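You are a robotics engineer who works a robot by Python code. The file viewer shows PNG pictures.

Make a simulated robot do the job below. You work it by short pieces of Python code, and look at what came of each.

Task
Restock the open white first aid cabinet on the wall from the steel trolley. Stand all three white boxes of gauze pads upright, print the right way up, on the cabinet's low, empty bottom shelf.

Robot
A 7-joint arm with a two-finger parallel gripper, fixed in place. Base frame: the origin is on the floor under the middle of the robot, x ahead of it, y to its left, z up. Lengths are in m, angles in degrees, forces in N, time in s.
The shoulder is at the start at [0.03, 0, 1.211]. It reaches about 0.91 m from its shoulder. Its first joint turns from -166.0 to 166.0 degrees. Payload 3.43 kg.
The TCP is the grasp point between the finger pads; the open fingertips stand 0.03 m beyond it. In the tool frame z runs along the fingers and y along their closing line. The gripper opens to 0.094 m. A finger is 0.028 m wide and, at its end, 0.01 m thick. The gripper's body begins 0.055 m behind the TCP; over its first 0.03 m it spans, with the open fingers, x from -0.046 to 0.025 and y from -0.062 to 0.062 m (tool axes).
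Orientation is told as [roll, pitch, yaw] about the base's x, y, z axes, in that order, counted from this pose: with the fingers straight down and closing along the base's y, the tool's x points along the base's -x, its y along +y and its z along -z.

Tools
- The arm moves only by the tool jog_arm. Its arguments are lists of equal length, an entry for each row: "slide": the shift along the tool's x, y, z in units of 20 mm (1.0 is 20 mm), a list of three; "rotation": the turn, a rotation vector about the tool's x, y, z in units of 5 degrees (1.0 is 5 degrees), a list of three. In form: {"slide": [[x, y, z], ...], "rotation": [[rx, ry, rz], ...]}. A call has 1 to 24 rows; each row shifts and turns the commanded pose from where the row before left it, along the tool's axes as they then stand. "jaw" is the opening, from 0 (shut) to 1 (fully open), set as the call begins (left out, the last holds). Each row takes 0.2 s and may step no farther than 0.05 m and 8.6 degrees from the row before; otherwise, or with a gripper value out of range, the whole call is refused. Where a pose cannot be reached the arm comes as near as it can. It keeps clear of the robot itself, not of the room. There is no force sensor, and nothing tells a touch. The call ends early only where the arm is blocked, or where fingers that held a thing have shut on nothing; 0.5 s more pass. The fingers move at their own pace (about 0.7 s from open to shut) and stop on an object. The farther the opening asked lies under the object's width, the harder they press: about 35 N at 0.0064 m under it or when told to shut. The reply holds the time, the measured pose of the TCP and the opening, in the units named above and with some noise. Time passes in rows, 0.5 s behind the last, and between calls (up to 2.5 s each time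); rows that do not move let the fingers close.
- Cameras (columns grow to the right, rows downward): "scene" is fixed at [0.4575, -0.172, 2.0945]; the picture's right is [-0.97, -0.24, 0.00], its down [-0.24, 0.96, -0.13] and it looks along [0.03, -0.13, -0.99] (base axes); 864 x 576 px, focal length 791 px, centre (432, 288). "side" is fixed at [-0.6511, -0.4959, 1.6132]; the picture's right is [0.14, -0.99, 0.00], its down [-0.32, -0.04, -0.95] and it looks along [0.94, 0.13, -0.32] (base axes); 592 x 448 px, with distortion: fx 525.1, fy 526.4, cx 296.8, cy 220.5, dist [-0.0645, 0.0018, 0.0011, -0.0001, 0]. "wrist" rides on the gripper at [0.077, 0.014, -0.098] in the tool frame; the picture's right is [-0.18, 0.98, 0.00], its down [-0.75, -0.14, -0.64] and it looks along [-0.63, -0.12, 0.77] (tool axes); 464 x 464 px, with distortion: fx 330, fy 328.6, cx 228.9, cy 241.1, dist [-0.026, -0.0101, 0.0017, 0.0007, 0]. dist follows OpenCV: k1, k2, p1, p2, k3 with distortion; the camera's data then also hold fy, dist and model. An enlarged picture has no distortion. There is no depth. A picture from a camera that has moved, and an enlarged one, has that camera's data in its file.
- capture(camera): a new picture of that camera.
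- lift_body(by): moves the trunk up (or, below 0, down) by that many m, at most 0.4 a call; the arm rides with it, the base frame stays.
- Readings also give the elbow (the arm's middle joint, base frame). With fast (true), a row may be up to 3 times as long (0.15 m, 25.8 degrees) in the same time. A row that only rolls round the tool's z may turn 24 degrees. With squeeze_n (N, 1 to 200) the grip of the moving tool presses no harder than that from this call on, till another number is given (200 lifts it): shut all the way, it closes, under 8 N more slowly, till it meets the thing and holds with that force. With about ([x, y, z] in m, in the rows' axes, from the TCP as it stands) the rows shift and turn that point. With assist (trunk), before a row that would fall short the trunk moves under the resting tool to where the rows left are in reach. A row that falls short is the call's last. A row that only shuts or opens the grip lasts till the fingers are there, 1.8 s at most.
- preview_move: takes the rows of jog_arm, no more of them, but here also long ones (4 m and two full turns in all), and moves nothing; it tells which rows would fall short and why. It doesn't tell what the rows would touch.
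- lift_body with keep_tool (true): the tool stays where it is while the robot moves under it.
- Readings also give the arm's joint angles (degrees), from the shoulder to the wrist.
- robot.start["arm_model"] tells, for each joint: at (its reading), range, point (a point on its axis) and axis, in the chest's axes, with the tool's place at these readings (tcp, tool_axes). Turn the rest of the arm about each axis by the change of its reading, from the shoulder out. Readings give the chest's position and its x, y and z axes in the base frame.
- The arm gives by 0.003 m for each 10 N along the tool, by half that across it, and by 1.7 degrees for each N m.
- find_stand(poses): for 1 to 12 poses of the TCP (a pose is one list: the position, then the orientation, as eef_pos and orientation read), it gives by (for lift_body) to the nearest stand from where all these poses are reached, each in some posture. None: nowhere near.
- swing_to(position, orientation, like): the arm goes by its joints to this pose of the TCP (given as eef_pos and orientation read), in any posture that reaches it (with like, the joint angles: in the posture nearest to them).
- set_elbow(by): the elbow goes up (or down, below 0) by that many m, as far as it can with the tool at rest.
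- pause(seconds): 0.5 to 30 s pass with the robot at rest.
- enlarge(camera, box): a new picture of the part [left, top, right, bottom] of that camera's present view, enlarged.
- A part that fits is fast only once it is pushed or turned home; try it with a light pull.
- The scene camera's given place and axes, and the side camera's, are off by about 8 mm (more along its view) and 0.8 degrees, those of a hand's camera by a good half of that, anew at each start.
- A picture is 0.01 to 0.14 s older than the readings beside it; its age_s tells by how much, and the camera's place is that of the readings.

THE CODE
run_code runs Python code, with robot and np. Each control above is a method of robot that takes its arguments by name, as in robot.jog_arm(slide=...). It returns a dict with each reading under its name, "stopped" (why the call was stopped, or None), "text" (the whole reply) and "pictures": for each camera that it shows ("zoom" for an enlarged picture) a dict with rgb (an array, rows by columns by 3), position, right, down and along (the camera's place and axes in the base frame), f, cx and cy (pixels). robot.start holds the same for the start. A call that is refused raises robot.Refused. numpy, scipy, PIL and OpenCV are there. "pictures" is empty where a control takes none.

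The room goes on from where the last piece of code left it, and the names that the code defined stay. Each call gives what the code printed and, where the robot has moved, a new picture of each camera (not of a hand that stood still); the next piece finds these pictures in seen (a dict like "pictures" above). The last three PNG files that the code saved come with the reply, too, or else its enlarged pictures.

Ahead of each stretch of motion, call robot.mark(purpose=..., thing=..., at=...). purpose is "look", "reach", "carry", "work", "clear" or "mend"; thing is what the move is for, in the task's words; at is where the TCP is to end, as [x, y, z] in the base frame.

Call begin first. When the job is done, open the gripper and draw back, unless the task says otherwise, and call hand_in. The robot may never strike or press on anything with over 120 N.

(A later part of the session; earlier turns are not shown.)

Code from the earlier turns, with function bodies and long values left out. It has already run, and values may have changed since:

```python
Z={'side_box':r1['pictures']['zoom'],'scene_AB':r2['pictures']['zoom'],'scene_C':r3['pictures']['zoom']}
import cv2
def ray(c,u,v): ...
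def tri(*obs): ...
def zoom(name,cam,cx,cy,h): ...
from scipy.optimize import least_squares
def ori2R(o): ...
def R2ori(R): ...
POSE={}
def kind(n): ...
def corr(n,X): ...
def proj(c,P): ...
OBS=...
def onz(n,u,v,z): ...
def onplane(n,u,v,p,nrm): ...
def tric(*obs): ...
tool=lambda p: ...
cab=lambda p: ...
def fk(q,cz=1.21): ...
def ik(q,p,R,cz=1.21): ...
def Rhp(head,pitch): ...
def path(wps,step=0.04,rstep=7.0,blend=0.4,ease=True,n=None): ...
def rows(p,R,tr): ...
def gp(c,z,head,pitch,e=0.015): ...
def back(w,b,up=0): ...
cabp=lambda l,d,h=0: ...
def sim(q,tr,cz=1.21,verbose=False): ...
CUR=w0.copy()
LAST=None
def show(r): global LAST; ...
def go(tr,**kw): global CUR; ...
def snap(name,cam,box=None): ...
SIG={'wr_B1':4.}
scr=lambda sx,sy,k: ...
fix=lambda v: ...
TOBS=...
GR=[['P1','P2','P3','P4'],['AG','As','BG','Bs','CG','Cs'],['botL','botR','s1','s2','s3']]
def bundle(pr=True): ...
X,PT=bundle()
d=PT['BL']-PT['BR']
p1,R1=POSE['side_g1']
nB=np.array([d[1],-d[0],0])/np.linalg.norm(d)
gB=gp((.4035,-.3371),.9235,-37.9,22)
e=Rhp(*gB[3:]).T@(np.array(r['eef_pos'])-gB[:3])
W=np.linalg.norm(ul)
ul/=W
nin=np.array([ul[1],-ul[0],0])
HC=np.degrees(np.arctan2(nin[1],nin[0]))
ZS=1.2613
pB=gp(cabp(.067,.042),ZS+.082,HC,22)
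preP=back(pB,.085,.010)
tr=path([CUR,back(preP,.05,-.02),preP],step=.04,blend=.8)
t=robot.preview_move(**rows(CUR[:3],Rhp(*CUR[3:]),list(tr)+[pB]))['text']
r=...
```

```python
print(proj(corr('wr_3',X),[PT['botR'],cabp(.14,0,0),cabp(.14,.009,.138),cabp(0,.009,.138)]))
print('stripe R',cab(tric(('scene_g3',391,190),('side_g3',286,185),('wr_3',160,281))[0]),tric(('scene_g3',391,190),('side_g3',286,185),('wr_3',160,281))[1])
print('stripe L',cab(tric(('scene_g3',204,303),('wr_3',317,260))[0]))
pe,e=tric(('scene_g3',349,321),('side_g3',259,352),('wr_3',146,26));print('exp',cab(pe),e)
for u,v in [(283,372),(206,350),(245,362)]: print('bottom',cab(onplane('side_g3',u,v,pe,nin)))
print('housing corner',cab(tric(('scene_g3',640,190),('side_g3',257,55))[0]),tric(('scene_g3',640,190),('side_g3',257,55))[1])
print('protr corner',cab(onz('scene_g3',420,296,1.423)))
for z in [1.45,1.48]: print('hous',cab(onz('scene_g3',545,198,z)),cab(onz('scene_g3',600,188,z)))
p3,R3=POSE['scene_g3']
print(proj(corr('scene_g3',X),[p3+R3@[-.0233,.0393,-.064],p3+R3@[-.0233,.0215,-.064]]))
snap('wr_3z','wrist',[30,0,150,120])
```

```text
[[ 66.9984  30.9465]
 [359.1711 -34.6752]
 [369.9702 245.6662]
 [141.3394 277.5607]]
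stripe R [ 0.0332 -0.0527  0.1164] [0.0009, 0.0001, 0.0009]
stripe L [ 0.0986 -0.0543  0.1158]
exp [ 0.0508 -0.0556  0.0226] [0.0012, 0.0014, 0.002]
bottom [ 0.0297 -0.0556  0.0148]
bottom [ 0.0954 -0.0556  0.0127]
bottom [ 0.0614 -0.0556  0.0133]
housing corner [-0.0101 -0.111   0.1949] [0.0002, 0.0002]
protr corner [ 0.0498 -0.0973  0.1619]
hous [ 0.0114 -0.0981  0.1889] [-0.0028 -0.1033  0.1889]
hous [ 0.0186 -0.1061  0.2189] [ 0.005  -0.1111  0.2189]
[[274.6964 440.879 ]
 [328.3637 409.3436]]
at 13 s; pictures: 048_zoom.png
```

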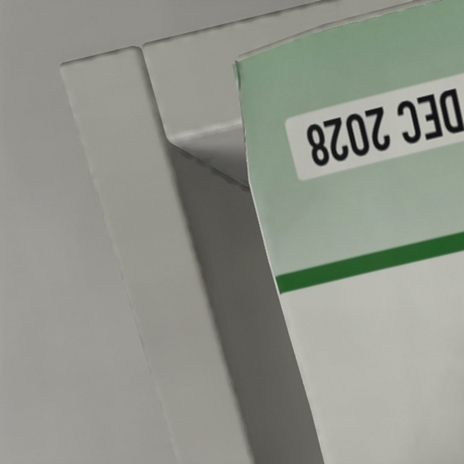

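```python
OBS['botR'].append(('wr_3z',169,140));SIG['wr_3z']=6;SIG['wr_3']=2
OBS['hR']=[('scene_g3',391,190),('side_g3',286,185),('wr_3',160,281)]
OBS['hE']=[('scene_g3',349,321),('side_g3',259,352),('wr_3',146,26)]
TOBS+=[('scene_g3',275,440,scr(-1,1,2),2),('scene_g3',327,408,scr(-1,1,1),2),('side_g3',337,237,fix([0,-.0452,.03]),3)]
X,PT=bundle()
pe=PT['hE']
for u,v in [(283,372),(206,350),(245,362)]: print('bottom',cab(onplane('side_g3',u,v,pe,nin)))
print('bottom wr',cab(onplane('wr_3z',238,57,pe,nin)),cab(onplane('wr_3z',400,2,pe,nin)))
print('mid shelf wr',cab(onplane('wr_3',440,238,cabp(0,.009),nin)),cab(onplane('wr_3',440,255,cabp(0,.009),nin)))
print(cab(p3),cab(CUR[:3]))
```

```text
[0.0022 0.0004 0.0144] [-0.5942 -0.0869  0.3421]
[-0.0044 -0.0055  0.003 ] [0.3945 0.2413 0.1548]
[ 0.0027  0.001  -0.0024] [-0.3545 -0.1834 -0.2168]
[ 0.0242  0.0217  0.0396 -0.0642  0.0137]
P1 [ 0.8399 -0.2874  0.8933] [0.0012 0.0013 0.0012] [[0.1, 0.8], [0.1, 0.4], [-0.2, 0.7]]
P2 [ 0.4756 -0.656   0.8929] [0.001  0.0011 0.0012] [[0.0, -0.4], [0.2, 0.3], [-1.1, 3.5]]
P3 [ 0.2061 -0.3888  0.8932] [0.0009 0.0008 0.0012] [[-0.1, 0.3], [0.2, 0.1], [-0.0, 1.0]]
P4 [ 0.5717 -0.021   0.893 ] [0.0015 0.0014 0.0013] [[0.4, -0.3], [0.1, 0.4]]
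AG [ 0.3738 -0.4587  0.9482] [0.0007 0.0007 0.0009] [[0.1, -0.3], [-0.6, 0.2], [-0.2, 0.3]]
As [ 0.3472 -0.4147  0.9478] [0.0007 0.0007 0.0009] [[0.7, 0.0], [0.3, -0.4], [0.7, 0.3]]
BG [ 0.4177 -0.3164  0.9482] [0.0007 0.0007 0.0009] [[-0.0, 0.5], [0.4, -0.1], [-0.2, -0.0]]
Bs [ 0.3863 -0.3572  0.9484] [0.0007 0.0007 0.0009] [[-0.2, -0.3], [-0.2, 0.2], [0.0, -0.2]]
CG [ 0.6434 -0.2219  0.9483] [0.0008 0.0009 0.0009] [[-0.3, 0.1], [0.4, -0.4], [-0.0, -1.2]]
Cs [ 0.6467 -0.2734  0.9483] [0.0008 0.001  0.0009] [[-0.2, -0.2], [-1.3, -0.1], [-0.8, -0.4]]
botL [ 0.7687 -0.2481  1.2615] [0.001  0.001  0.0009] [[-0.4, -0.5], [0.1, -0.2]]
botR [ 0.5332 -0.4854  1.2616] [0.0006 0.0008 0.0008] [[-0.4, -1.2], [-0.1, -0.3], [0.2, -0.3], [-3.3, -2.8]]
midLt [ 0.7746 -0.2549  1.4107] [0.0012 0.001  0.0012] [[0.4, -0.1], [-0.0, 0.2]]
midLb [ 0.7754 -0.2544  1.3999] [0.0012 0.001  0.0012] [[0.2, -0.0], [-0.0, 0.1]]
s1 [ 0.7125 -0.3724  1.2618] [0.0009 0.001  0.0009] [[-0.2, 0.3], [-0.0, -0.1]]
s2 [ 0.6101 -0.4262  1.2618] [0.0007 0.0008 0.0008] [[0.7, 0.1], [-0.0, 0.2], [0.2, 0.2]]
s3 [ 0.624  -0.4374  1.2618] [0.0008 0.0009 0.0008] [[-0.2, 0.3], [-0.0, -0.0], [-0.3, 0.3]]
Bo [ 0.3811 -0.3461  0.933 ] [0.0008 0.0008 0.0008] [[0.1, 1.4], [0.7, 0.2], [1.0, -0.2]]
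BL [ 0.4158 -0.3046  0.9474] [0.0007 0.0007 0.0008] [[0.5, 0.3], [0.1, -0.1], [0.1, 0.1], [0.3, -0.1]]
BR [ 0.375  -0.3572  0.9479] [0.0006 0.0007 0.0008] [[1.8, 1.5], [0.1, -0.5], [-0.1, 0.4], [0.4, -0.0]]
hR [ 0.5185 -0.425   1.3776] [0.0006 0.0007 0.0007] [[-0.4, 0.3], [0.8, 0.2], [-0.8, 1.4]]
hE [ 0.5286 -0.41    1.2835] [0.0007 0.0008 0.001 ] [[-0.3, -0.7], [-1.5, -1.4], [-3.0, -2.1]]
[('wr_0', [0.2, -0.0]), ('wr_0', [0.2, 0.1]), ('wr_0', [0.5, 0.2]), ('wr_0', [-0.3, -0.2]), ('side_grip0', [-1.1, 0.2]), ('side_grip0', [-0.2, 0.0]), ('side_grip0', [0.0, 0.5]), ('side_grip0', [0.8, 0.3]), ('scene_grip0', [-1.6, -0.3]), ('scene_grip0', [-2.4, 1.3]), ('scene_grip0', [0.2, 0.5]), ('scene_g1', [-0.8, -0.0]), ('scene_g1', [0.1, -0.6]), ('scene_g1', [1.2, 0.6]), ('scene_g1', [0.7, -0.7]), ('side_grip0', [1.8, -0.8]), ('side_grip0', [1.8, -1.2]), ('scene_g1', [-1.0, 1.8]), ('scene_g1', [-5.8, 4.7]), ('side_g1', [-2.7, 1.1]), ('wr_0', [0.4, -1.1]), ('wr_0', [-2.8, 0.7]), ('scene_g3', [1.6, -0.3]), ('scene_g3', [3.7, 0.1]), ('side_g3', [-2.4, 0.1])]
bottom [ 0.0288 -0.0565  0.0147]
bottom [ 0.0947 -0.0565  0.0125]
bottom [ 0.0606 -0.0565  0.0131]
bottom wr [ 0.0337 -0.0565  0.015 ] [ 0.0494 -0.0565  0.0137]
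mid shelf wr [0.1799 0.009  0.1384] [0.1801 0.009  0.1491]
[ 0.0641 -0.0581  0.0984] [ 0.0661 -0.0575  0.0973]
at 13 s; pictures: none, as the robot has not moved
```

```python
a=CUR.copy();a[:3]+=nin*.085+ul*.002;a[2]-=.002
b=a.copy();b[2]-=.010
tr=np.vstack([path([CUR,a],step=.025),path([a,b],step=.006)])
print(len(tr))
r=go(tr)
snap('wr_4','wrist');snap('side_g4','side',[300,120,400,210]);snap('wr_4z','wrist',[60,0,330,150])
```

```text
10
time_s: 15.0
eef_pos: [0.601, -0.4578, 1.3488]
orientation: [-0.3, -67.9, -44.5]
grip_width: 0.0744
joint angles: [31.9, 41.2, -7.0, 90.8, 15.7, -19.8, -7.8]
elbow: [0.2555, -0.1449, 1.62]
joints allow a turn about the tool's z of: [310.0, -330.0]
trunk travel left (down, up): [-0.38, 0.21]
chest position: [-0.0003, -0.0013, 1.3696]
chest axes: [[1.0, 0.0, -0.0002], [0.0, 1.0, 0.0001], [0.0002, -0.0001, 1.0]]
err [ 0.0003 -0.0012  0.0019] [-0.1072  0.0996 -0.1652]
at 15 s; pictures: scene, wrist, side, 051_zoom.png, 052_zoom.png
```

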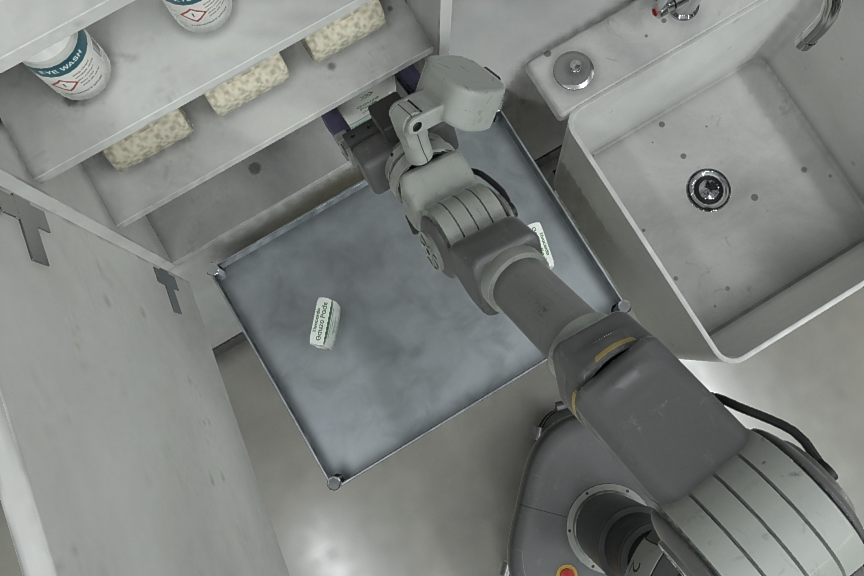

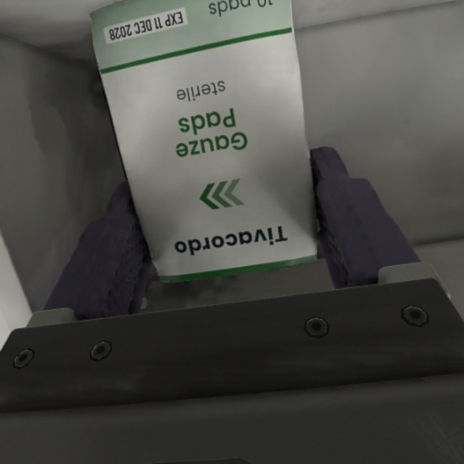

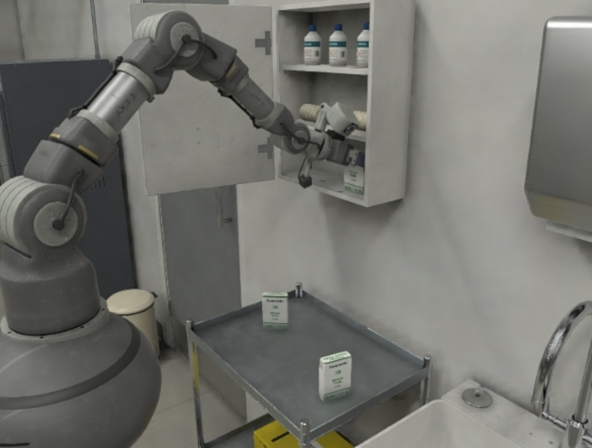

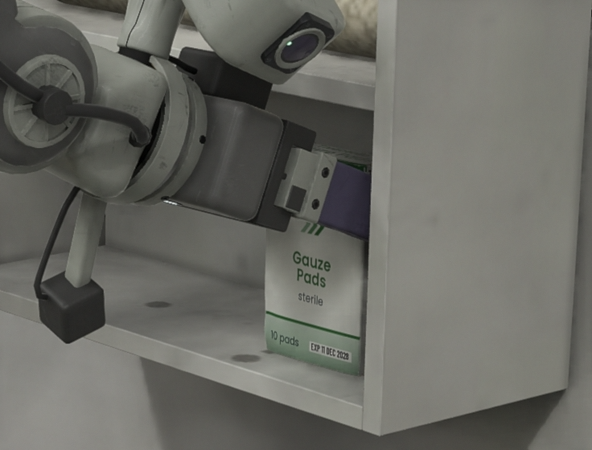

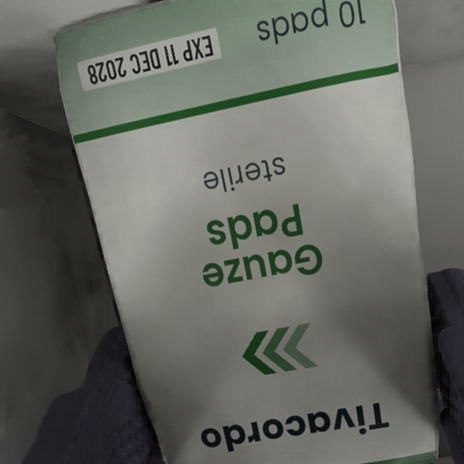

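```python
def shift(a,b,boxes=[(100,5,195,75),(170,75,255,160),(170,175,295,260),(300,312,335,342)]):
    A=cv2.cvtColor(Z[a]['rgb'],cv2.COLOR_RGB2GRAY).astype(np.float32);B=cv2.cvtColor(Z[b]['rgb'],cv2.COLOR_RGB2GRAY).astype(np.float32);o=[]
    for l,t,r_,b_ in boxes:
        try:
            cc,M=cv2.findTransformECC(A[t:b_,l:r_].copy(),B[t:b_,l:r_].copy(),np.eye(2,3,dtype=np.float32),cv2.MOTION_TRANSLATION);o.append(np.round(M[:,2].astype(float),2).tolist())
        except cv2.error: o.append(None)
    return o
print(shift('wr_gB','wr_3'));print(shift('wr_3','wr_4'))
snap('side_g4z','side',[335,170,385,208])
```

```text
[[0.03, -0.03], [-0.03, -0.05], [0.03, -0.04], [0.15, 0.08]]
[[0.09, -0.06], [-0.03, -0.02], [0.02, 0.06], [-0.05, 0.06]]
at 15 s; pictures: 054_zoom.png
```

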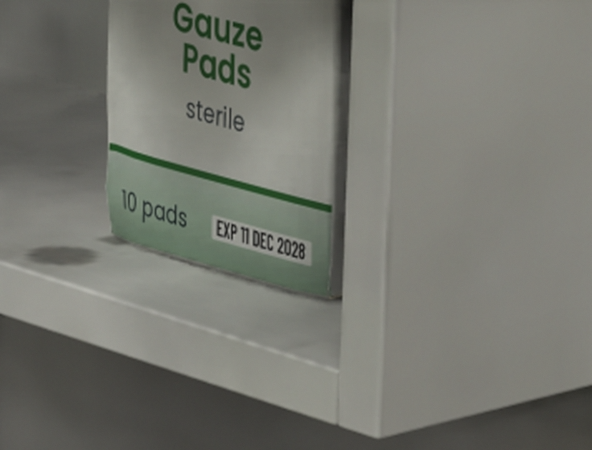

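```python
p4,R4=POSE['side_g4z']
pe4=p4+R4@R3.T@(PT['hE']-p3);print(cab(pe4),proj(corr('side_g4z',X),pe4))
for u,v in [(112,236),(160,254),(220,272),(270,287),(325,299)]: print(cab(onplane('side_g4z',u,v,pe4,nin)))
print(proj(corr('side_g4z',X),[PT['s2'],PT['s3'],PT['botR']]),cab(PT['s3']))
```

```text
[0.0534 0.0302 0.0108] [[264.2787 234.5467]]
[0.1004 0.0302 0.0003]
[ 0.0852  0.0302 -0.0003]
[ 0.0665  0.0302 -0.0001]
[ 0.0513  0.0302 -0.    ]
[0.0349 0.0302 0.0011]
[[ 63.039  254.2492]
 [119.2961 238.5213]
 [335.6227 368.2057]] [0.0982 0.0304 0.0002]
at 15 s; pictures: none, as the robot has not moved
```

```python
b=CUR.copy();b[2]-=.0012
r=go([b]);snap('wr_5','wrist');print(shift('wr_3','wr_5'))
PLB=CUR.copy()
out=back(CUR,.075,.005)
robot.mark(purpose='clear',thing='first white box of gauze pads',at=out[:3].tolist())
r=go([CUR],jaw=.085/.094);snap('wr_6','wrist');s=shift('wr_3','wr_6');print(s)
if r['grip_width']>.082 and all(x is not None and np.abs(x).max()<6 for x in s):
    r=go(path([CUR,out],step=.03))
    snap('side_g6','side',[300,120,400,210])
```

```text
time_s: 15.3
eef_pos: [0.601, -0.4578, 1.3487]
orientation: [-0.1, -67.9, -44.7]
grip_width: 0.0744
joint angles: [31.9, 41.2, -6.9, 90.8, 15.7, -19.8, -7.8]
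elbow: [0.2555, -0.1449, 1.62]
joints allow a turn about the tool's z of: [310.0, -330.0]
trunk travel left (down, up): [-0.38, 0.21]
chest position: [-0.0004, -0.0012, 1.3696]
chest axes: [[1.0, 0.0, -0.0001], [0.0, 1.0, 0.0001], [0.0001, -0.0001, 1.0]]
err [ 0.0003 -0.0012  0.003 ] [-0.1219  0.0999 -0.09  ]
[[0.06, -0.04], [-0.03, -0.02], [0.0, 0.04], [0.04, 0.09]]
time_s: 16.2
eef_pos: [0.6011, -0.459, 1.3451]
orientation: [0.3, -68.0, -45.6]
grip_width: 0.0855
joint angles: [31.4, 41.5, -7.5, 90.8, 16.7, -20.0, -7.9]
elbow: [0.2556, -0.1441, 1.6195]
joints allow a turn about the tool's z of: [310.0, -330.0]
trunk travel left (down, up): [-0.38, 0.21]
chest position: [-0.0004, -0.0012, 1.3696]
chest axes: [[1.0, 0.0, -0.0001], [0.0, 1.0, 0.0001], [0.0001, -0.0001, 1.0]]
err [ 0.0004 -0.0024 -0.0006] [ 0.3125 -0.0006  0.2475]
[[-0.03, 4.01], [-0.16, 4.01], [-0.5, 3.72], [-0.01, 0.1]]
time_s: 17.7
eef_pos: [0.5464, -0.4066, 1.3498]
orientation: [0.3, -68.1, -45.6]
grip_width: 0.0855
joint angles: [31.8, 31.8, -4.5, 108.4, 16.7, -28.6, -8.8]
elbow: [0.2192, -0.1204, 1.6589]
joints allow a turn about the tool's z of: [310.0, -320.0]
trunk travel left (down, up): [-0.38, 0.21]
chest position: [-0.0005, -0.0012, 1.3697]
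chest axes: [[1.0, 0.0, -0.0001], [0.0, 1.0, 0.0001], [0.0001, -0.0001, 1.0]]
err [-0.0012 -0.0029 -0.0009] [ 0.3127 -0.1006  0.2467]
at 18 s; pictures: scene, wrist, side, 060_zoom.png
```

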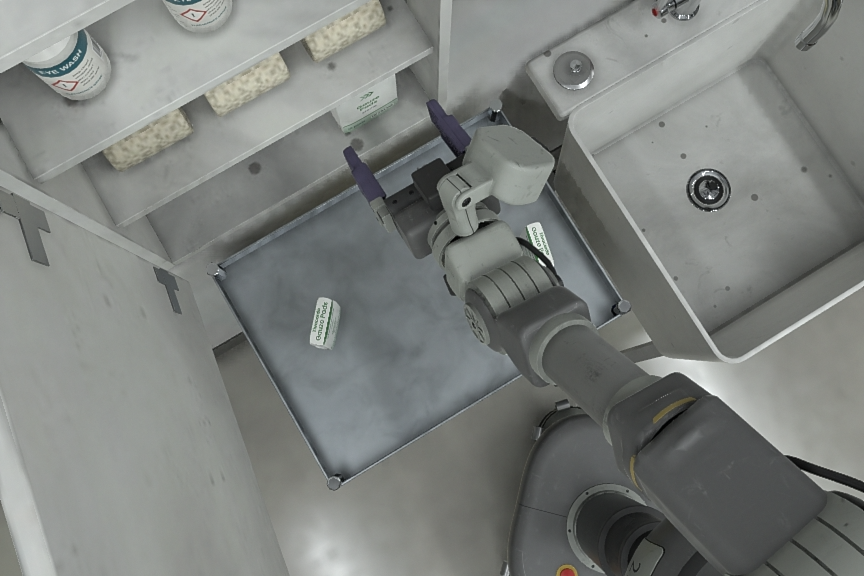

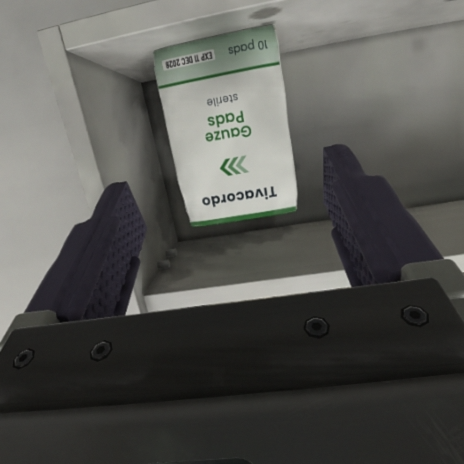

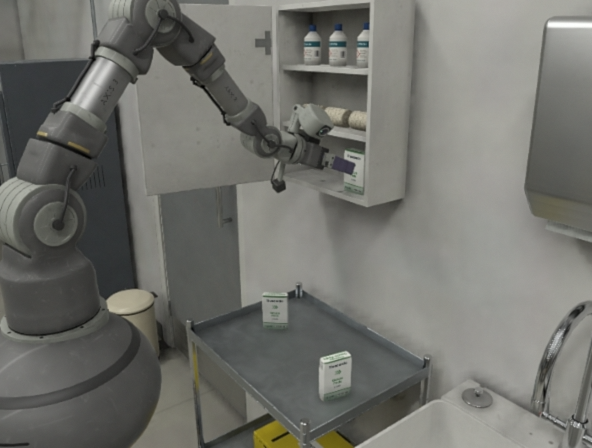

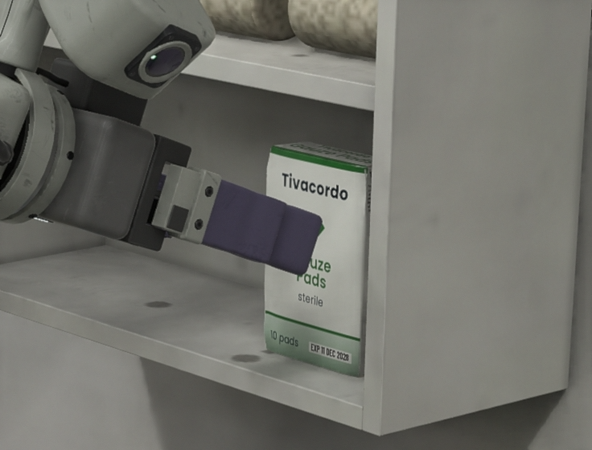

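```python
snap('scene_sink','scene',[520,0,864,230]);snap('side_sink','side',[350,280,592,448]);snap('scene_sk2','scene',[515,50,635,150])
```

```text
at 18 s; pictures: 062_zoom.png, 063_zoom.png, 064_zoom.png
```

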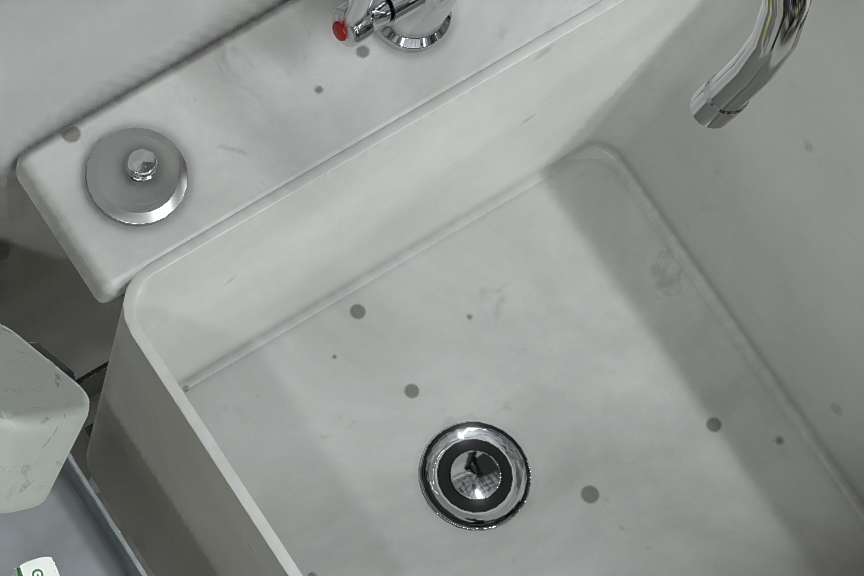

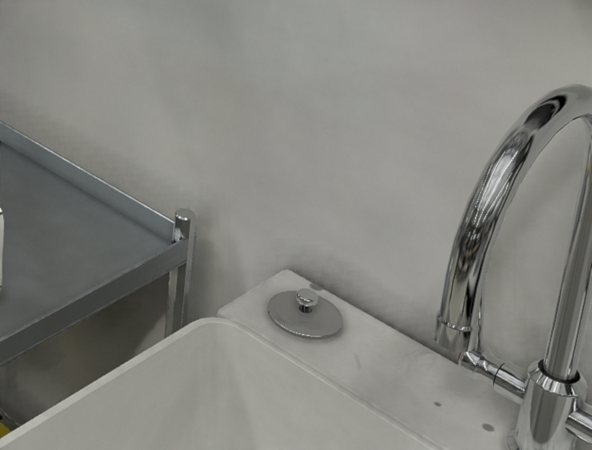

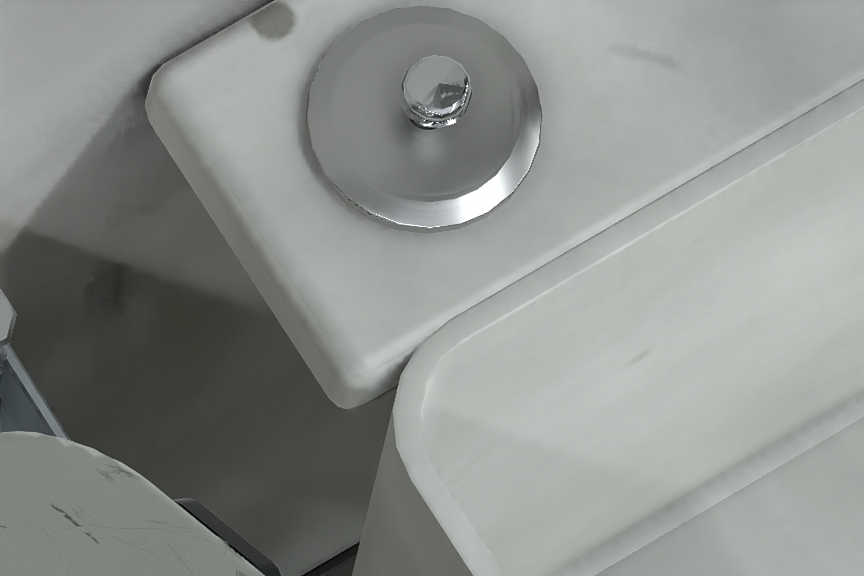

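```python
print('rim',tric(('scene_sink',133,290),('side_sink',213,320)),'deck',tric(('scene_sink',318,90),('side_sink',438,404)),'spout',tric(('scene_sink',710,112),('side_sink',452,342)))
print('trolley rim',onplane('side_sink',100,285,PT['P2'],ul))
cs={}
for nm,n,pts in [('A','scene_AB',[(500,87),(553,72),(611,243),(558,260)]),('B','scene_AB',[(284,435),(424,325),(463,368),(318,481)]),('C','scene_C',[(388,152),(479,162),(426,447),(336,425)])]:
    cs[nm]=np.array([onz(n,u,v,.9478) for u,v in pts]).mean(0);print(nm,cs[nm])
for a,b in [((500,87),(558,260))]:
    d=onz('scene_AB',*b,.9478)-onz('scene_AB',*a,.9478);print(np.degrees(np.arctan2(d[1],d[0]))-90)
CUR[:3]+=[-.0005,-.002,-.0007]
gA=gp(cs['A'],.9235,31.3,22.5)
preA=back(gA,.03,.055)
tr=path([CUR,back(CUR,.06,-.03)+[0,0,0,5,0],[.345,-.45,1.09,22,22.5],preA],step=.04,blend=.7)
q,mx,me=sim(np.array(LAST['joint angles']),list(tr)+[gA],1.37,True)
print(robot.preview_move(**rows(CUR[:3],Rhp(*CUR[3:]),list(tr)+[gA]))['text'])
```

```text
rim (array([ 0.3502, -0.6771,  0.8609]), [0.0045, 0.0045]) deck (array([ 0.2616, -0.85  ,  0.8591]), [0.0006, 0.0006]) spout (array([ 0.0784, -0.7821,  1.0615]), [0.0009, 0.0009])
trolley rim [ 0.3884 -0.5691  0.8598]
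A [ 0.3598 -0.4378  0.9478]
B [ 0.4037 -0.337   0.9478]
C [ 0.6462 -0.2468  0.9478]
31.58076428623785
[  0.539  -0.398   1.344 -44.013  22.   ] [ 33.  31.  -3. 111.  14. -30.  -8.] 0.0 [ 0.21 -0.12  1.66]
[  0.523  -0.383   1.332 -41.86   22.003] [ 35.  30.  -1. 116.   9. -34.  -5.] 0.0 [ 0.21 -0.12  1.67]
[  0.498  -0.373   1.308 -36.338  22.033] [ 42.  31.   3. 121.  -4. -40.   0.] 0.0 [ 0.19 -0.14  1.66]
[  0.479  -0.377   1.282 -29.811  22.082] [ 49.  34.   5. 123. -19. -45.   5.] 0.0 [ 0.18 -0.17  1.65]
[  0.462  -0.387   1.258 -23.285  22.134] [ 55.  38.   6. 122. -33. -48.   8.] 0.0 [ 0.18 -0.2   1.64]
[  0.445  -0.396   1.234 -16.759  22.187] [ 61.  42.   6. 120. -46. -51.  11.] 0.0 [ 0.17 -0.23  1.62]
[  0.428  -0.405   1.21  -10.233  22.24 ] [ 65.  46.   5. 116. -58. -54.  14.] 0.0 [ 0.16 -0.26  1.59]
[ 0.411 -0.414  1.185 -3.706 22.292] [ 68.  51.   4. 111. -70. -57.  17.] 0.0 [ 0.15 -0.28  1.57]
[ 0.394 -0.423  1.161  2.82  22.345] [ 70.  56.   3. 105. -80. -61.  20.] 0.0 [ 0.14 -0.3   1.54]
[ 0.378 -0.432  1.136  9.346 22.397] [ 72.  61.   1.  98. -90. -65.  23.] 0.0 [ 0.14 -0.32  1.52]
[ 0.361 -0.441  1.107 15.868 22.444] [ 72.  67.  -1.  90. -98. -70.  25.] 0.0 [ 0.13 -0.33  1.48]
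[ 0.346 -0.449  1.073 21.674 22.479] [  73.   73.   -3.   81. -104.  -74.   26.] 0.0 [ 0.13 -0.34  1.44]
[ 0.335 -0.455  1.038 26.265 22.497] [  74.   80.   -4.   72. -108.  -78.   27.] 0.0 [ 0.13 -0.35  1.4 ]
[ 0.328 -0.458  1.011 28.906 22.5  ] [  74.   85.   -4.   65. -110.  -80.   28.] 0.0 [ 0.13 -0.35  1.36]
[ 0.324 -0.46   0.993 30.502 22.5  ] [  74.   89.   -5.   60. -111.  -82.   29.] 0.0 [ 0.13 -0.35  1.34]
[ 0.322 -0.461  0.984 31.3   22.5  ] [  74.   91.   -5.   57. -112.  -83.   30.] 0.0 [ 0.13 -0.35  1.33]
[ 0.348 -0.445  0.929 31.3   22.5  ] [  72.  100.   -4.   47. -111.  -81.   31.] 0.0 [ 0.13 -0.34  1.27]
every row is in reach
at 18 s; pictures: scene, wrist, side
```

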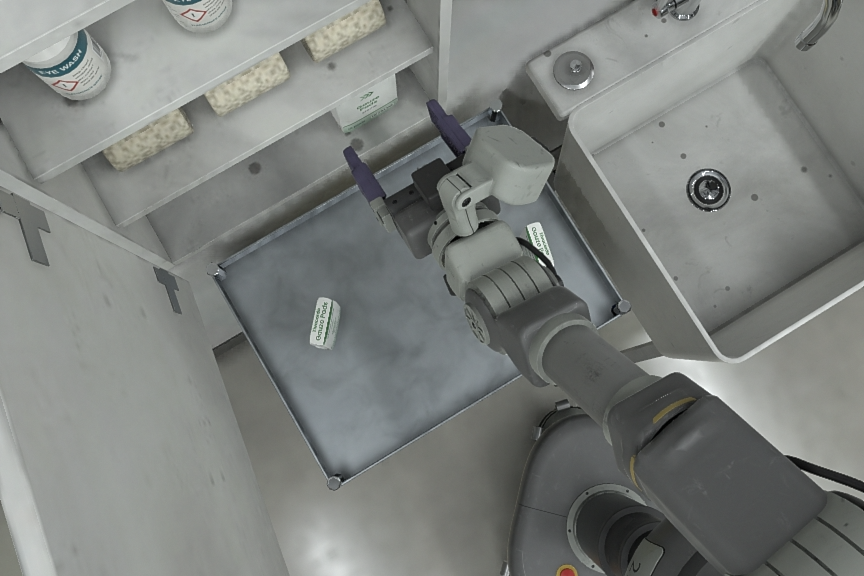

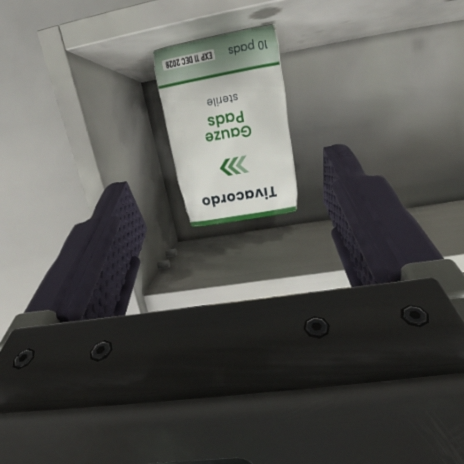

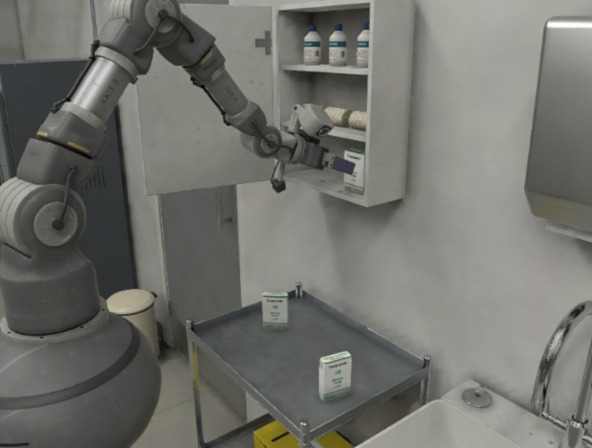

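```python
gA=gp(cs['A'],.9235,31.4,22)
preA=back(gA,.03,.055)
tr=path([CUR,back(CUR,.06,-.03)+[0,0,0,5,0],[.345,-.45,1.09,22,22],preA],step=.04,rstep=6,blend=.7)
robot.mark(purpose='reach',thing='second white box of gauze pads',at=gA[:3].tolist())
r=go(tr,jaw=1)
snap('wr_7','wrist');snap('scene_g7','scene',[500,150,740,310]);snap('side_g7','side',[300,290,500,440]);snap('wr_A7','wrist',[120,0,320,200])
```

```text
time_s: 22.1
eef_pos: [0.3203, -0.4604, 0.9842]
orientation: [0.2, -68.1, 31.2]
grip_width: 0.0941
joint angles: [72.8, 91.3, -8.3, 57.0, -108.5, -85.1, 28.8]
elbow: [0.1322, -0.3492, 1.324]
joints allow a turn about the tool's z of: [140.0, -210.0]
trunk travel left (down, up): [-0.38, 0.21]
chest position: [-0.0004, -0.0015, 1.3697]
chest axes: [[1.0, 0.0, -0.0001], [0.0, 1.0, 0.0003], [0.0001, -0.0003, 1.0]]
err [-0.002   0.0002  0.0001] [-0.0145 -0.1001  0.0746]
at 22 s; pictures: scene, wrist, side, 069_zoom.png, 070_zoom.png, 071_zoom.png
```

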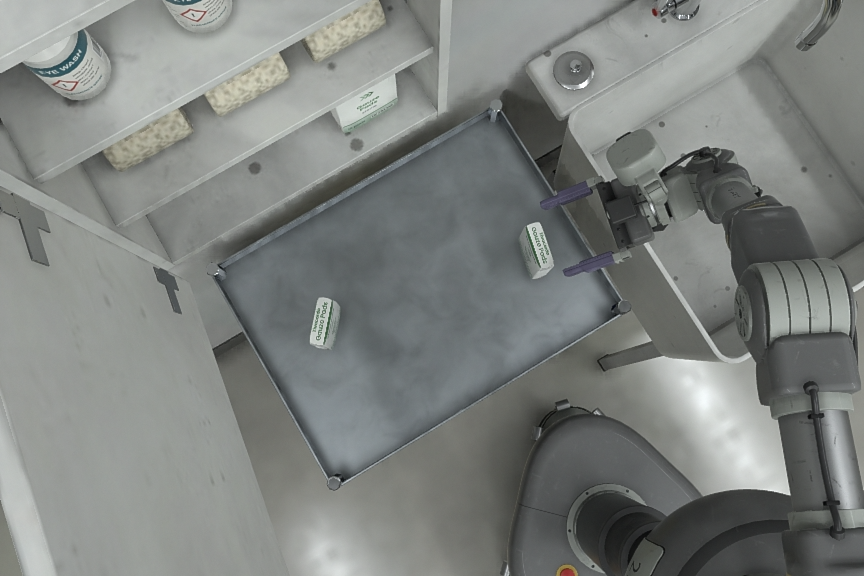

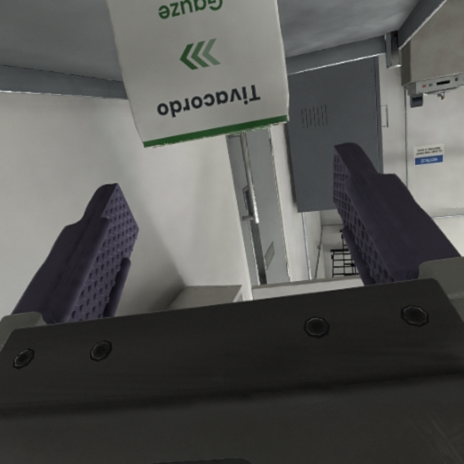

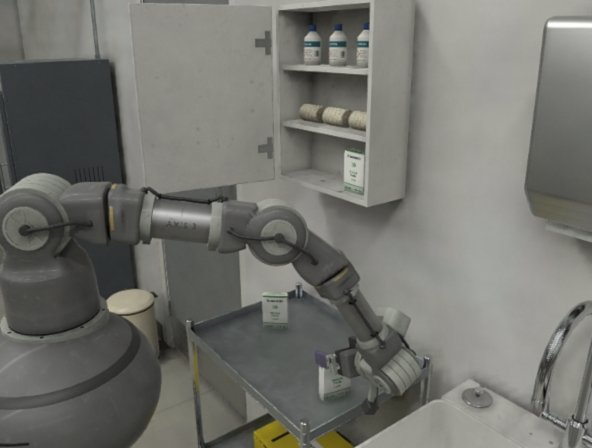

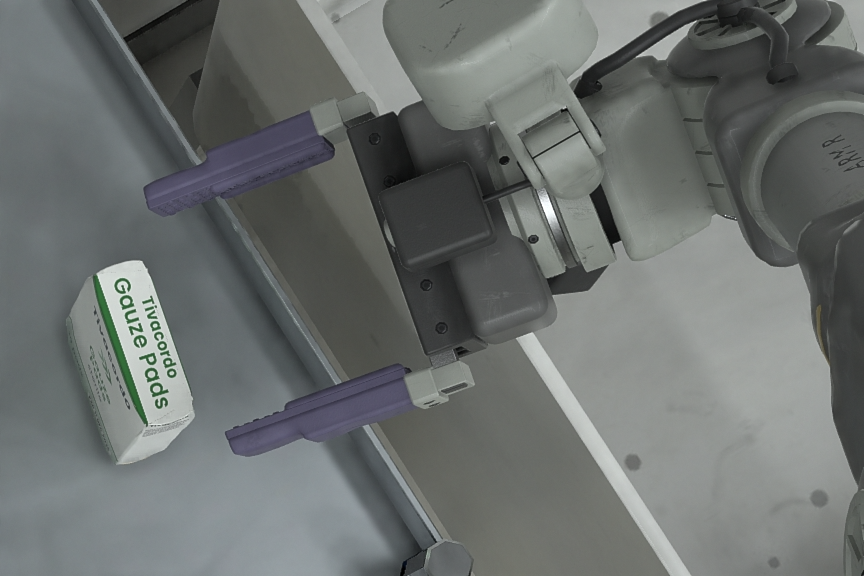

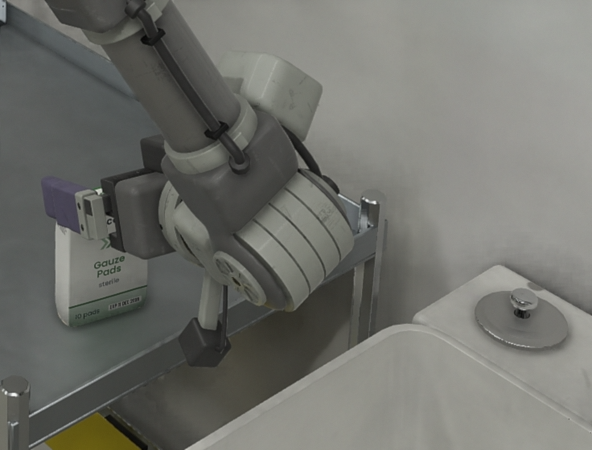

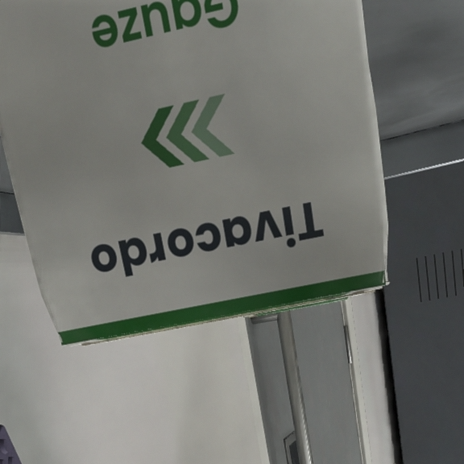

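```python
def chk(n,L,R_,c,head):
    h=np.radians(head);f=np.array([np.cos(h),np.sin(h),0]);y=np.array([-f[1],f[0],0])
    a=onplane(n,*L,c-.0105*f,f);b=onplane(n,*R_,c-.0105*f,f);print('width',np.linalg.norm(a-b),'lat',((a+b)/2-c)@y,'z',a[2],b[2]);return ((a+b)/2-c)@y,y
lb,_=chk('wr_B1',(416,218),(100,281),cs['B'],-37.9)
la,y=chk('wr_A7',(385,283),(62,345),cs['A'],31.4)
if abs(la)<.004:
    gA[:3]+=y*la*.7
    r=go(path([CUR,gA],step=.025))
    e=Rhp(*gA[3:]).T@(np.array(r['eef_pos'])-gA[:3]);print(e)
    if np.abs(e).max()<.003:
        r=go([CUR],jaw=0,squeeze_n=15)
    snap('wr_gA','wrist');snap('scene_g8','scene',[490,180,670,300]);print(shift('wr_gB','wr_gA'))
```

```text
width 0.06673992671614387 lat -0.0004576512790080197 z 0.9473258635700194 0.9476032048073365
width 0.06680698746104684 lat 0.00037401473779191896 z 0.9468515111979564 0.9473335424746311
time_s: 23.7
eef_pos: [0.3488, -0.4429, 0.9311]
orientation: [0.2, -68.1, 31.2]
grip_width: 0.0941
joint angles: [70.6, 100.0, -7.3, 47.8, -106.5, -82.8, 30.5]
elbow: [0.1405, -0.334, 1.2705]
joints allow a turn about the tool's z of: [140.0, -210.0]
trunk travel left (down, up): [-0.38, 0.21]
chest position: [-0.0004, -0.0015, 1.3697]
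chest axes: [[1.0, 0.0, -0.0002], [0.0, 1.0, 0.0003], [0.0002, -0.0003, 1.0]]
err [0.001  0.0019 0.002 ] [-0.0145 -0.1001  0.0746]
[-0.0025  0.0011  0.001 ]
time_s: 25.5
eef_pos: [0.349, -0.4431, 0.9308]
orientation: [0.5, -68.2, 30.9]
grip_width: 0.0748
joint angles: [70.6, 100.3, -7.3, 47.3, -106.5, -83.0, 30.9]
elbow: [0.1413, -0.3316, 1.2673]
joints allow a turn about the tool's z of: [140.0, -210.0]
trunk travel left (down, up): [-0.38, 0.21]
chest position: [-0.0005, -0.0013, 1.3697]
chest axes: [[1.0, 0.0, 0.0], [0.0, 1.0, 0.0002], [0.0, -0.0002, 1.0]]
err [0.0012 0.0017 0.0017] [-0.0361 -0.2008  0.1856]
[None, [-1.38, -6.15], [-1.06, -3.57], [0.08, -0.16]]
at 25 s; pictures: scene, wrist, side, 076_zoom.png
```

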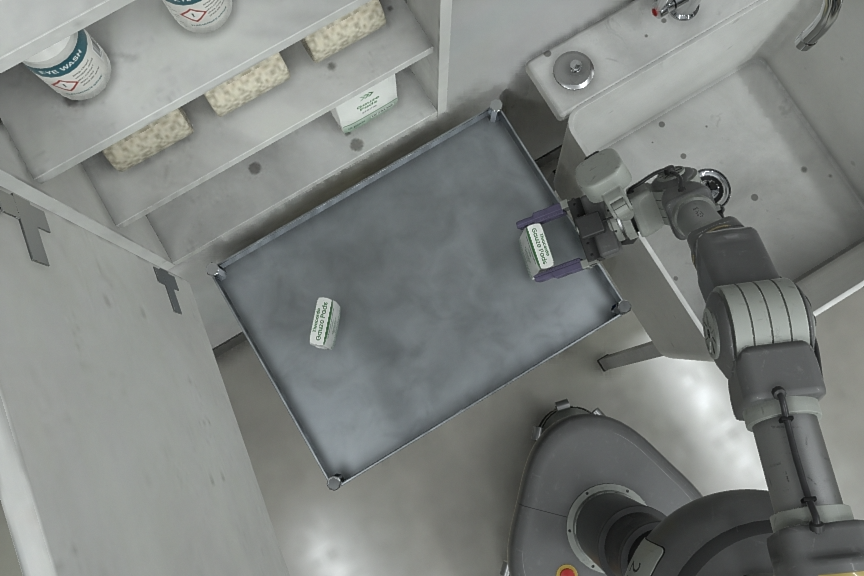

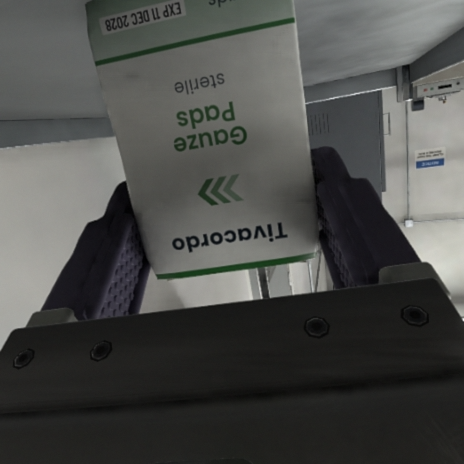

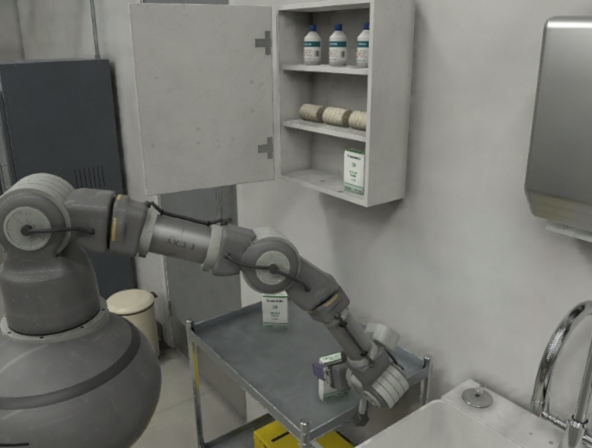

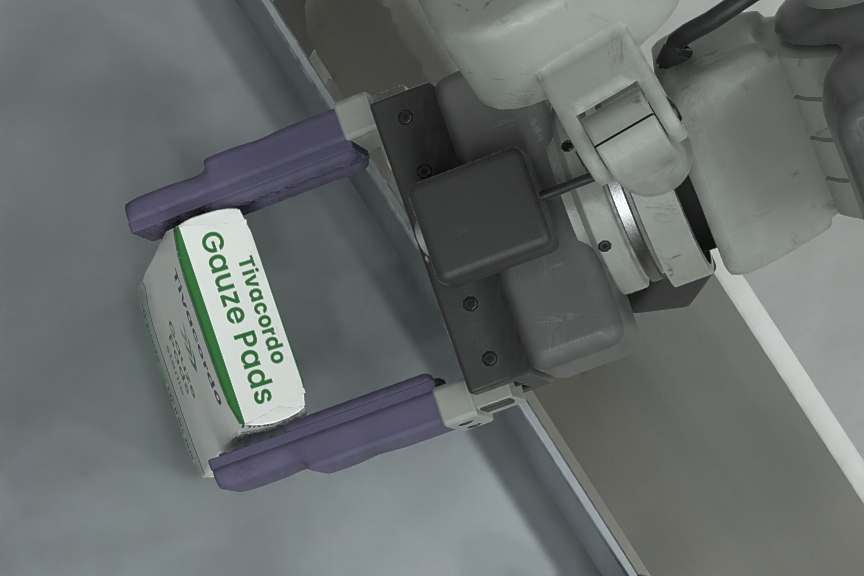

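```python
ul=(PT['botL']-PT['botR']);ul[2]=0;W=np.linalg.norm(ul);ul/=W;nin=np.array([ul[1],-ul[0],0]);HC=np.degrees(np.arctan2(nin[1],nin[0]));print(W,HC,cab(p4))
pA=np.r_[cabp(.1675,.029)[:2],1.351,HC,22]
preP=back(pA,.08,.010)
tr=path([CUR,back(CUR,0,.09),back(preP,.055,-.025)+[0,0,0,4,0],preP],step=.04,rstep=6,blend=.7)
q,mx,me=sim(np.array(LAST['joint angles']),list(tr)+[pA],1.37);print(len(tr),q,mx,me)
HP=np.array([[sx*.014,sy*.063,.03] for sx in(-1,1) for sy in(-1,1)]+[[-.046,0,-.055],[-.092,-.05,-.08],[-.06,-.1,-.08],[-.06,-.1,-.15]])
print([round(max(cab(w[:3]+Rhp(*w[3:])@h)[1] for h in HP),3) for w in tr])
t=robot.preview_move(**rows(CUR[:3],Rhp(*CUR[3:]),list(tr)+[pA]))['text'];print(t)
if t.startswith('every') and mx<20:
    robot.mark(purpose='carry',thing='second white box of gauze pads',at=pA[:3].tolist())
    r=go(tr)
    snap('wr_9','wrist');print(shift('wr_gA','wr_9'));snap('scene_g9','scene',[240,50,480,250]);snap('side_g9','side',[260,110,390,215])
    print(cab(np.array(r['eef_pos'])))
```

```text
0.3343703649895663 -44.78030357229021 [0.0674 0.0287 0.0872]
18 [ 21.7295  44.1508  -7.4216  84.3453  46.6032 -19.8945 -33.1123] 18.45497723645022 3.395499204954465e-06
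[np.float64(-0.075), np.float64(-0.075), np.float64(-0.077), np.float64(-0.079), np.float64(-0.08), np.float64(-0.076), np.float64(-0.072), np.float64(-0.069), np.float64(-0.067), np.float64(-0.066), np.float64(-0.065), np.float64(-0.065), np.float64(-0.066), np.float64(-0.067), np.float64(-0.06), np.float64(-0.042), np.float64(-0.026), np.float64(-0.018)]
every row is in reach
time_s: 30.4
eef_pos: [0.6164, -0.3306, 1.3616]
orientation: [0.1, -67.8, -44.8]
grip_width: 0.0745
joint angles: [20.7, 33.2, -3.7, 102.5, 42.4, -27.9, -28.6]
elbow: [0.244, -0.083, 1.649]
joints allow a turn about the tool's z of: [310.0, -330.0]
trunk travel left (down, up): [-0.38, 0.21]
chest position: [0.0008, -0.0006, 1.3691]
chest axes: [[1.0, 0.0, -0.0004], [0.0, 1.0, 0.0002], [0.0004, -0.0002, 1.0]]
err [ 0.0015 -0.      0.0006] [-0.0818  0.2     0.0076]
[[0.21, 0.52], [0.07, 0.09], [0.02, -0.06], [0.15, 0.2]]
[ 0.1685 -0.05    0.1   ]
at 30 s; pictures: scene, wrist, side, 081_zoom.png, 082_zoom.png
```

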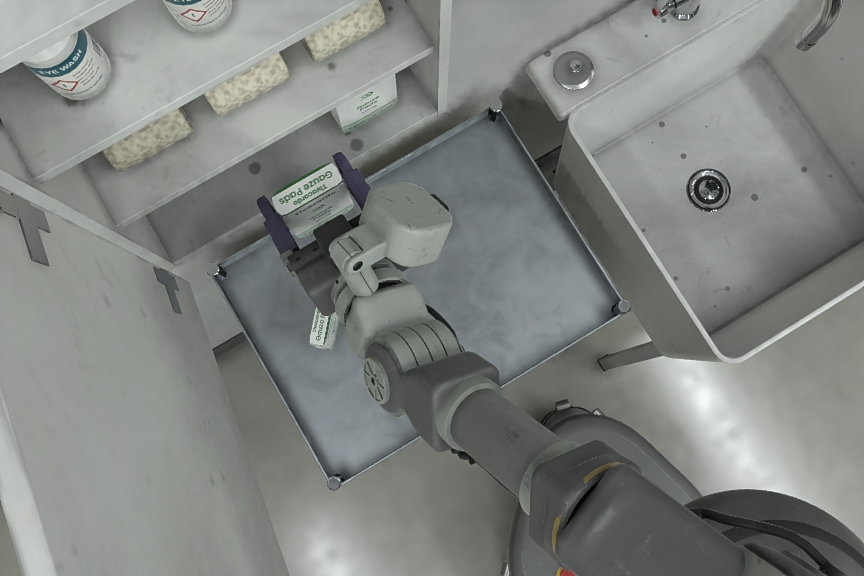

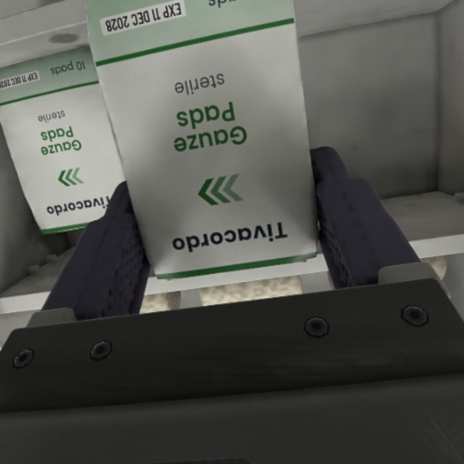

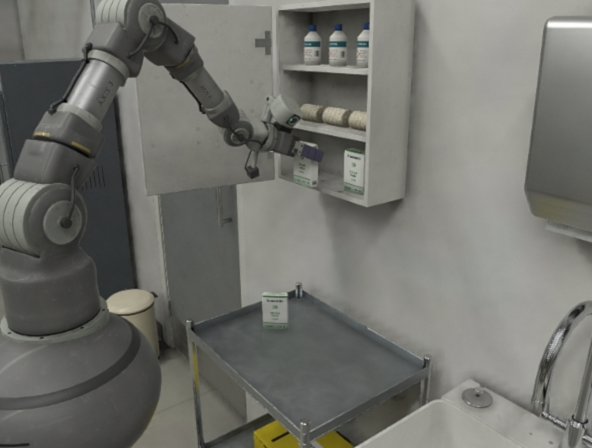

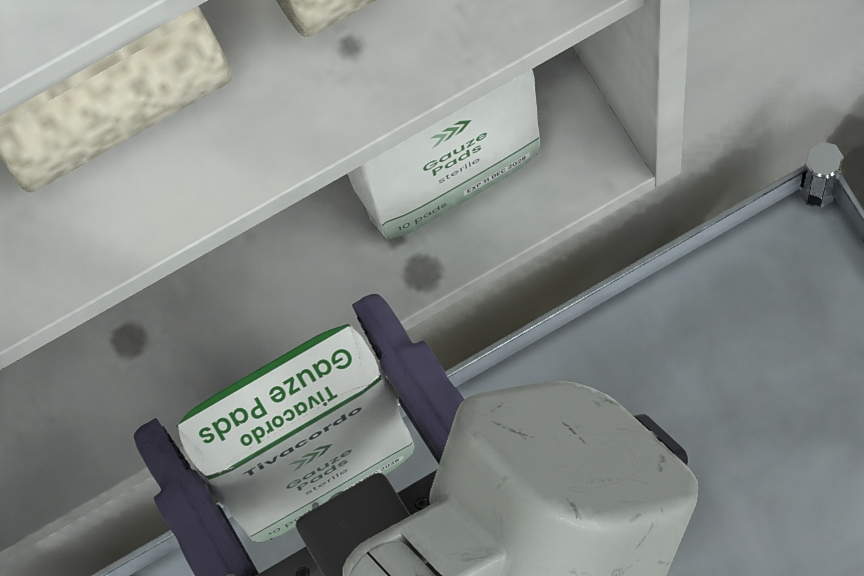

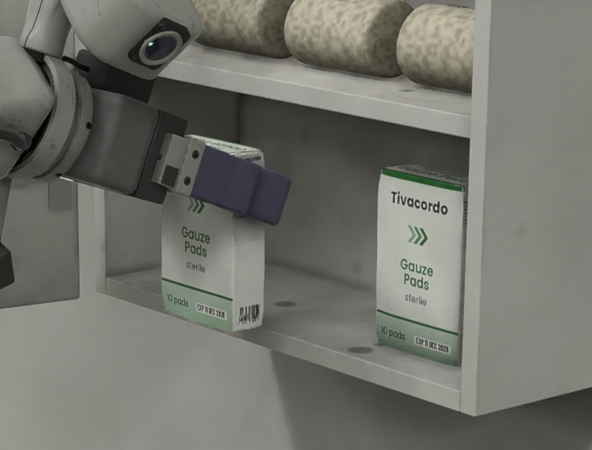

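```python
print([cab(onplane('side_g9',u,v,cabp(0,-.0495),nin)) for u,v in [(165,310),(200,323),(230,332)]])
a=pA.copy();a[2]+=.008
b=pA.copy();b[2]-=.0005
r=go(np.vstack([path([CUR,a],step=.025),path([a,b],step=.006)]))
print(cab(np.array(r['eef_pos'])))
snap('wr_10','wrist');print(shift('wr_9','wr_10'));snap('side_g10','side',[300,135,380,200])
```

```text
[array([ 0.2032, -0.0495,  0.0126]), array([ 0.1687, -0.0495,  0.0117]), array([ 0.1402, -0.0495,  0.0122])]
time_s: 33.0
eef_pos: [0.6718, -0.3878, 1.3523]
orientation: [0.5, -68.1, -45.2]
grip_width: 0.0744
joint angles: [21.8, 43.9, -7.3, 84.7, 45.9, -20.1, -32.4]
elbow: [0.2886, -0.1089, 1.608]
joints allow a turn about the tool's z of: [310.0, -340.0]
trunk travel left (down, up): [-0.38, 0.21]
chest position: [0.0008, -0.0006, 1.3691]
chest axes: [[1.0, 0.0, -0.0004], [0.0, 1.0, 0.0001], [0.0004, -0.0001, 1.0]]
err [ 0.0001 -0.0009  0.0018] [-0.1107 -0.1007  0.1564]
[0.1669 0.0297 0.0907]
[[0.04, -0.05], [0.02, -0.0], [-0.01, 0.01], [-0.04, -0.04]]
at 33 s; pictures: scene, wrist, side, 086_zoom.png
```

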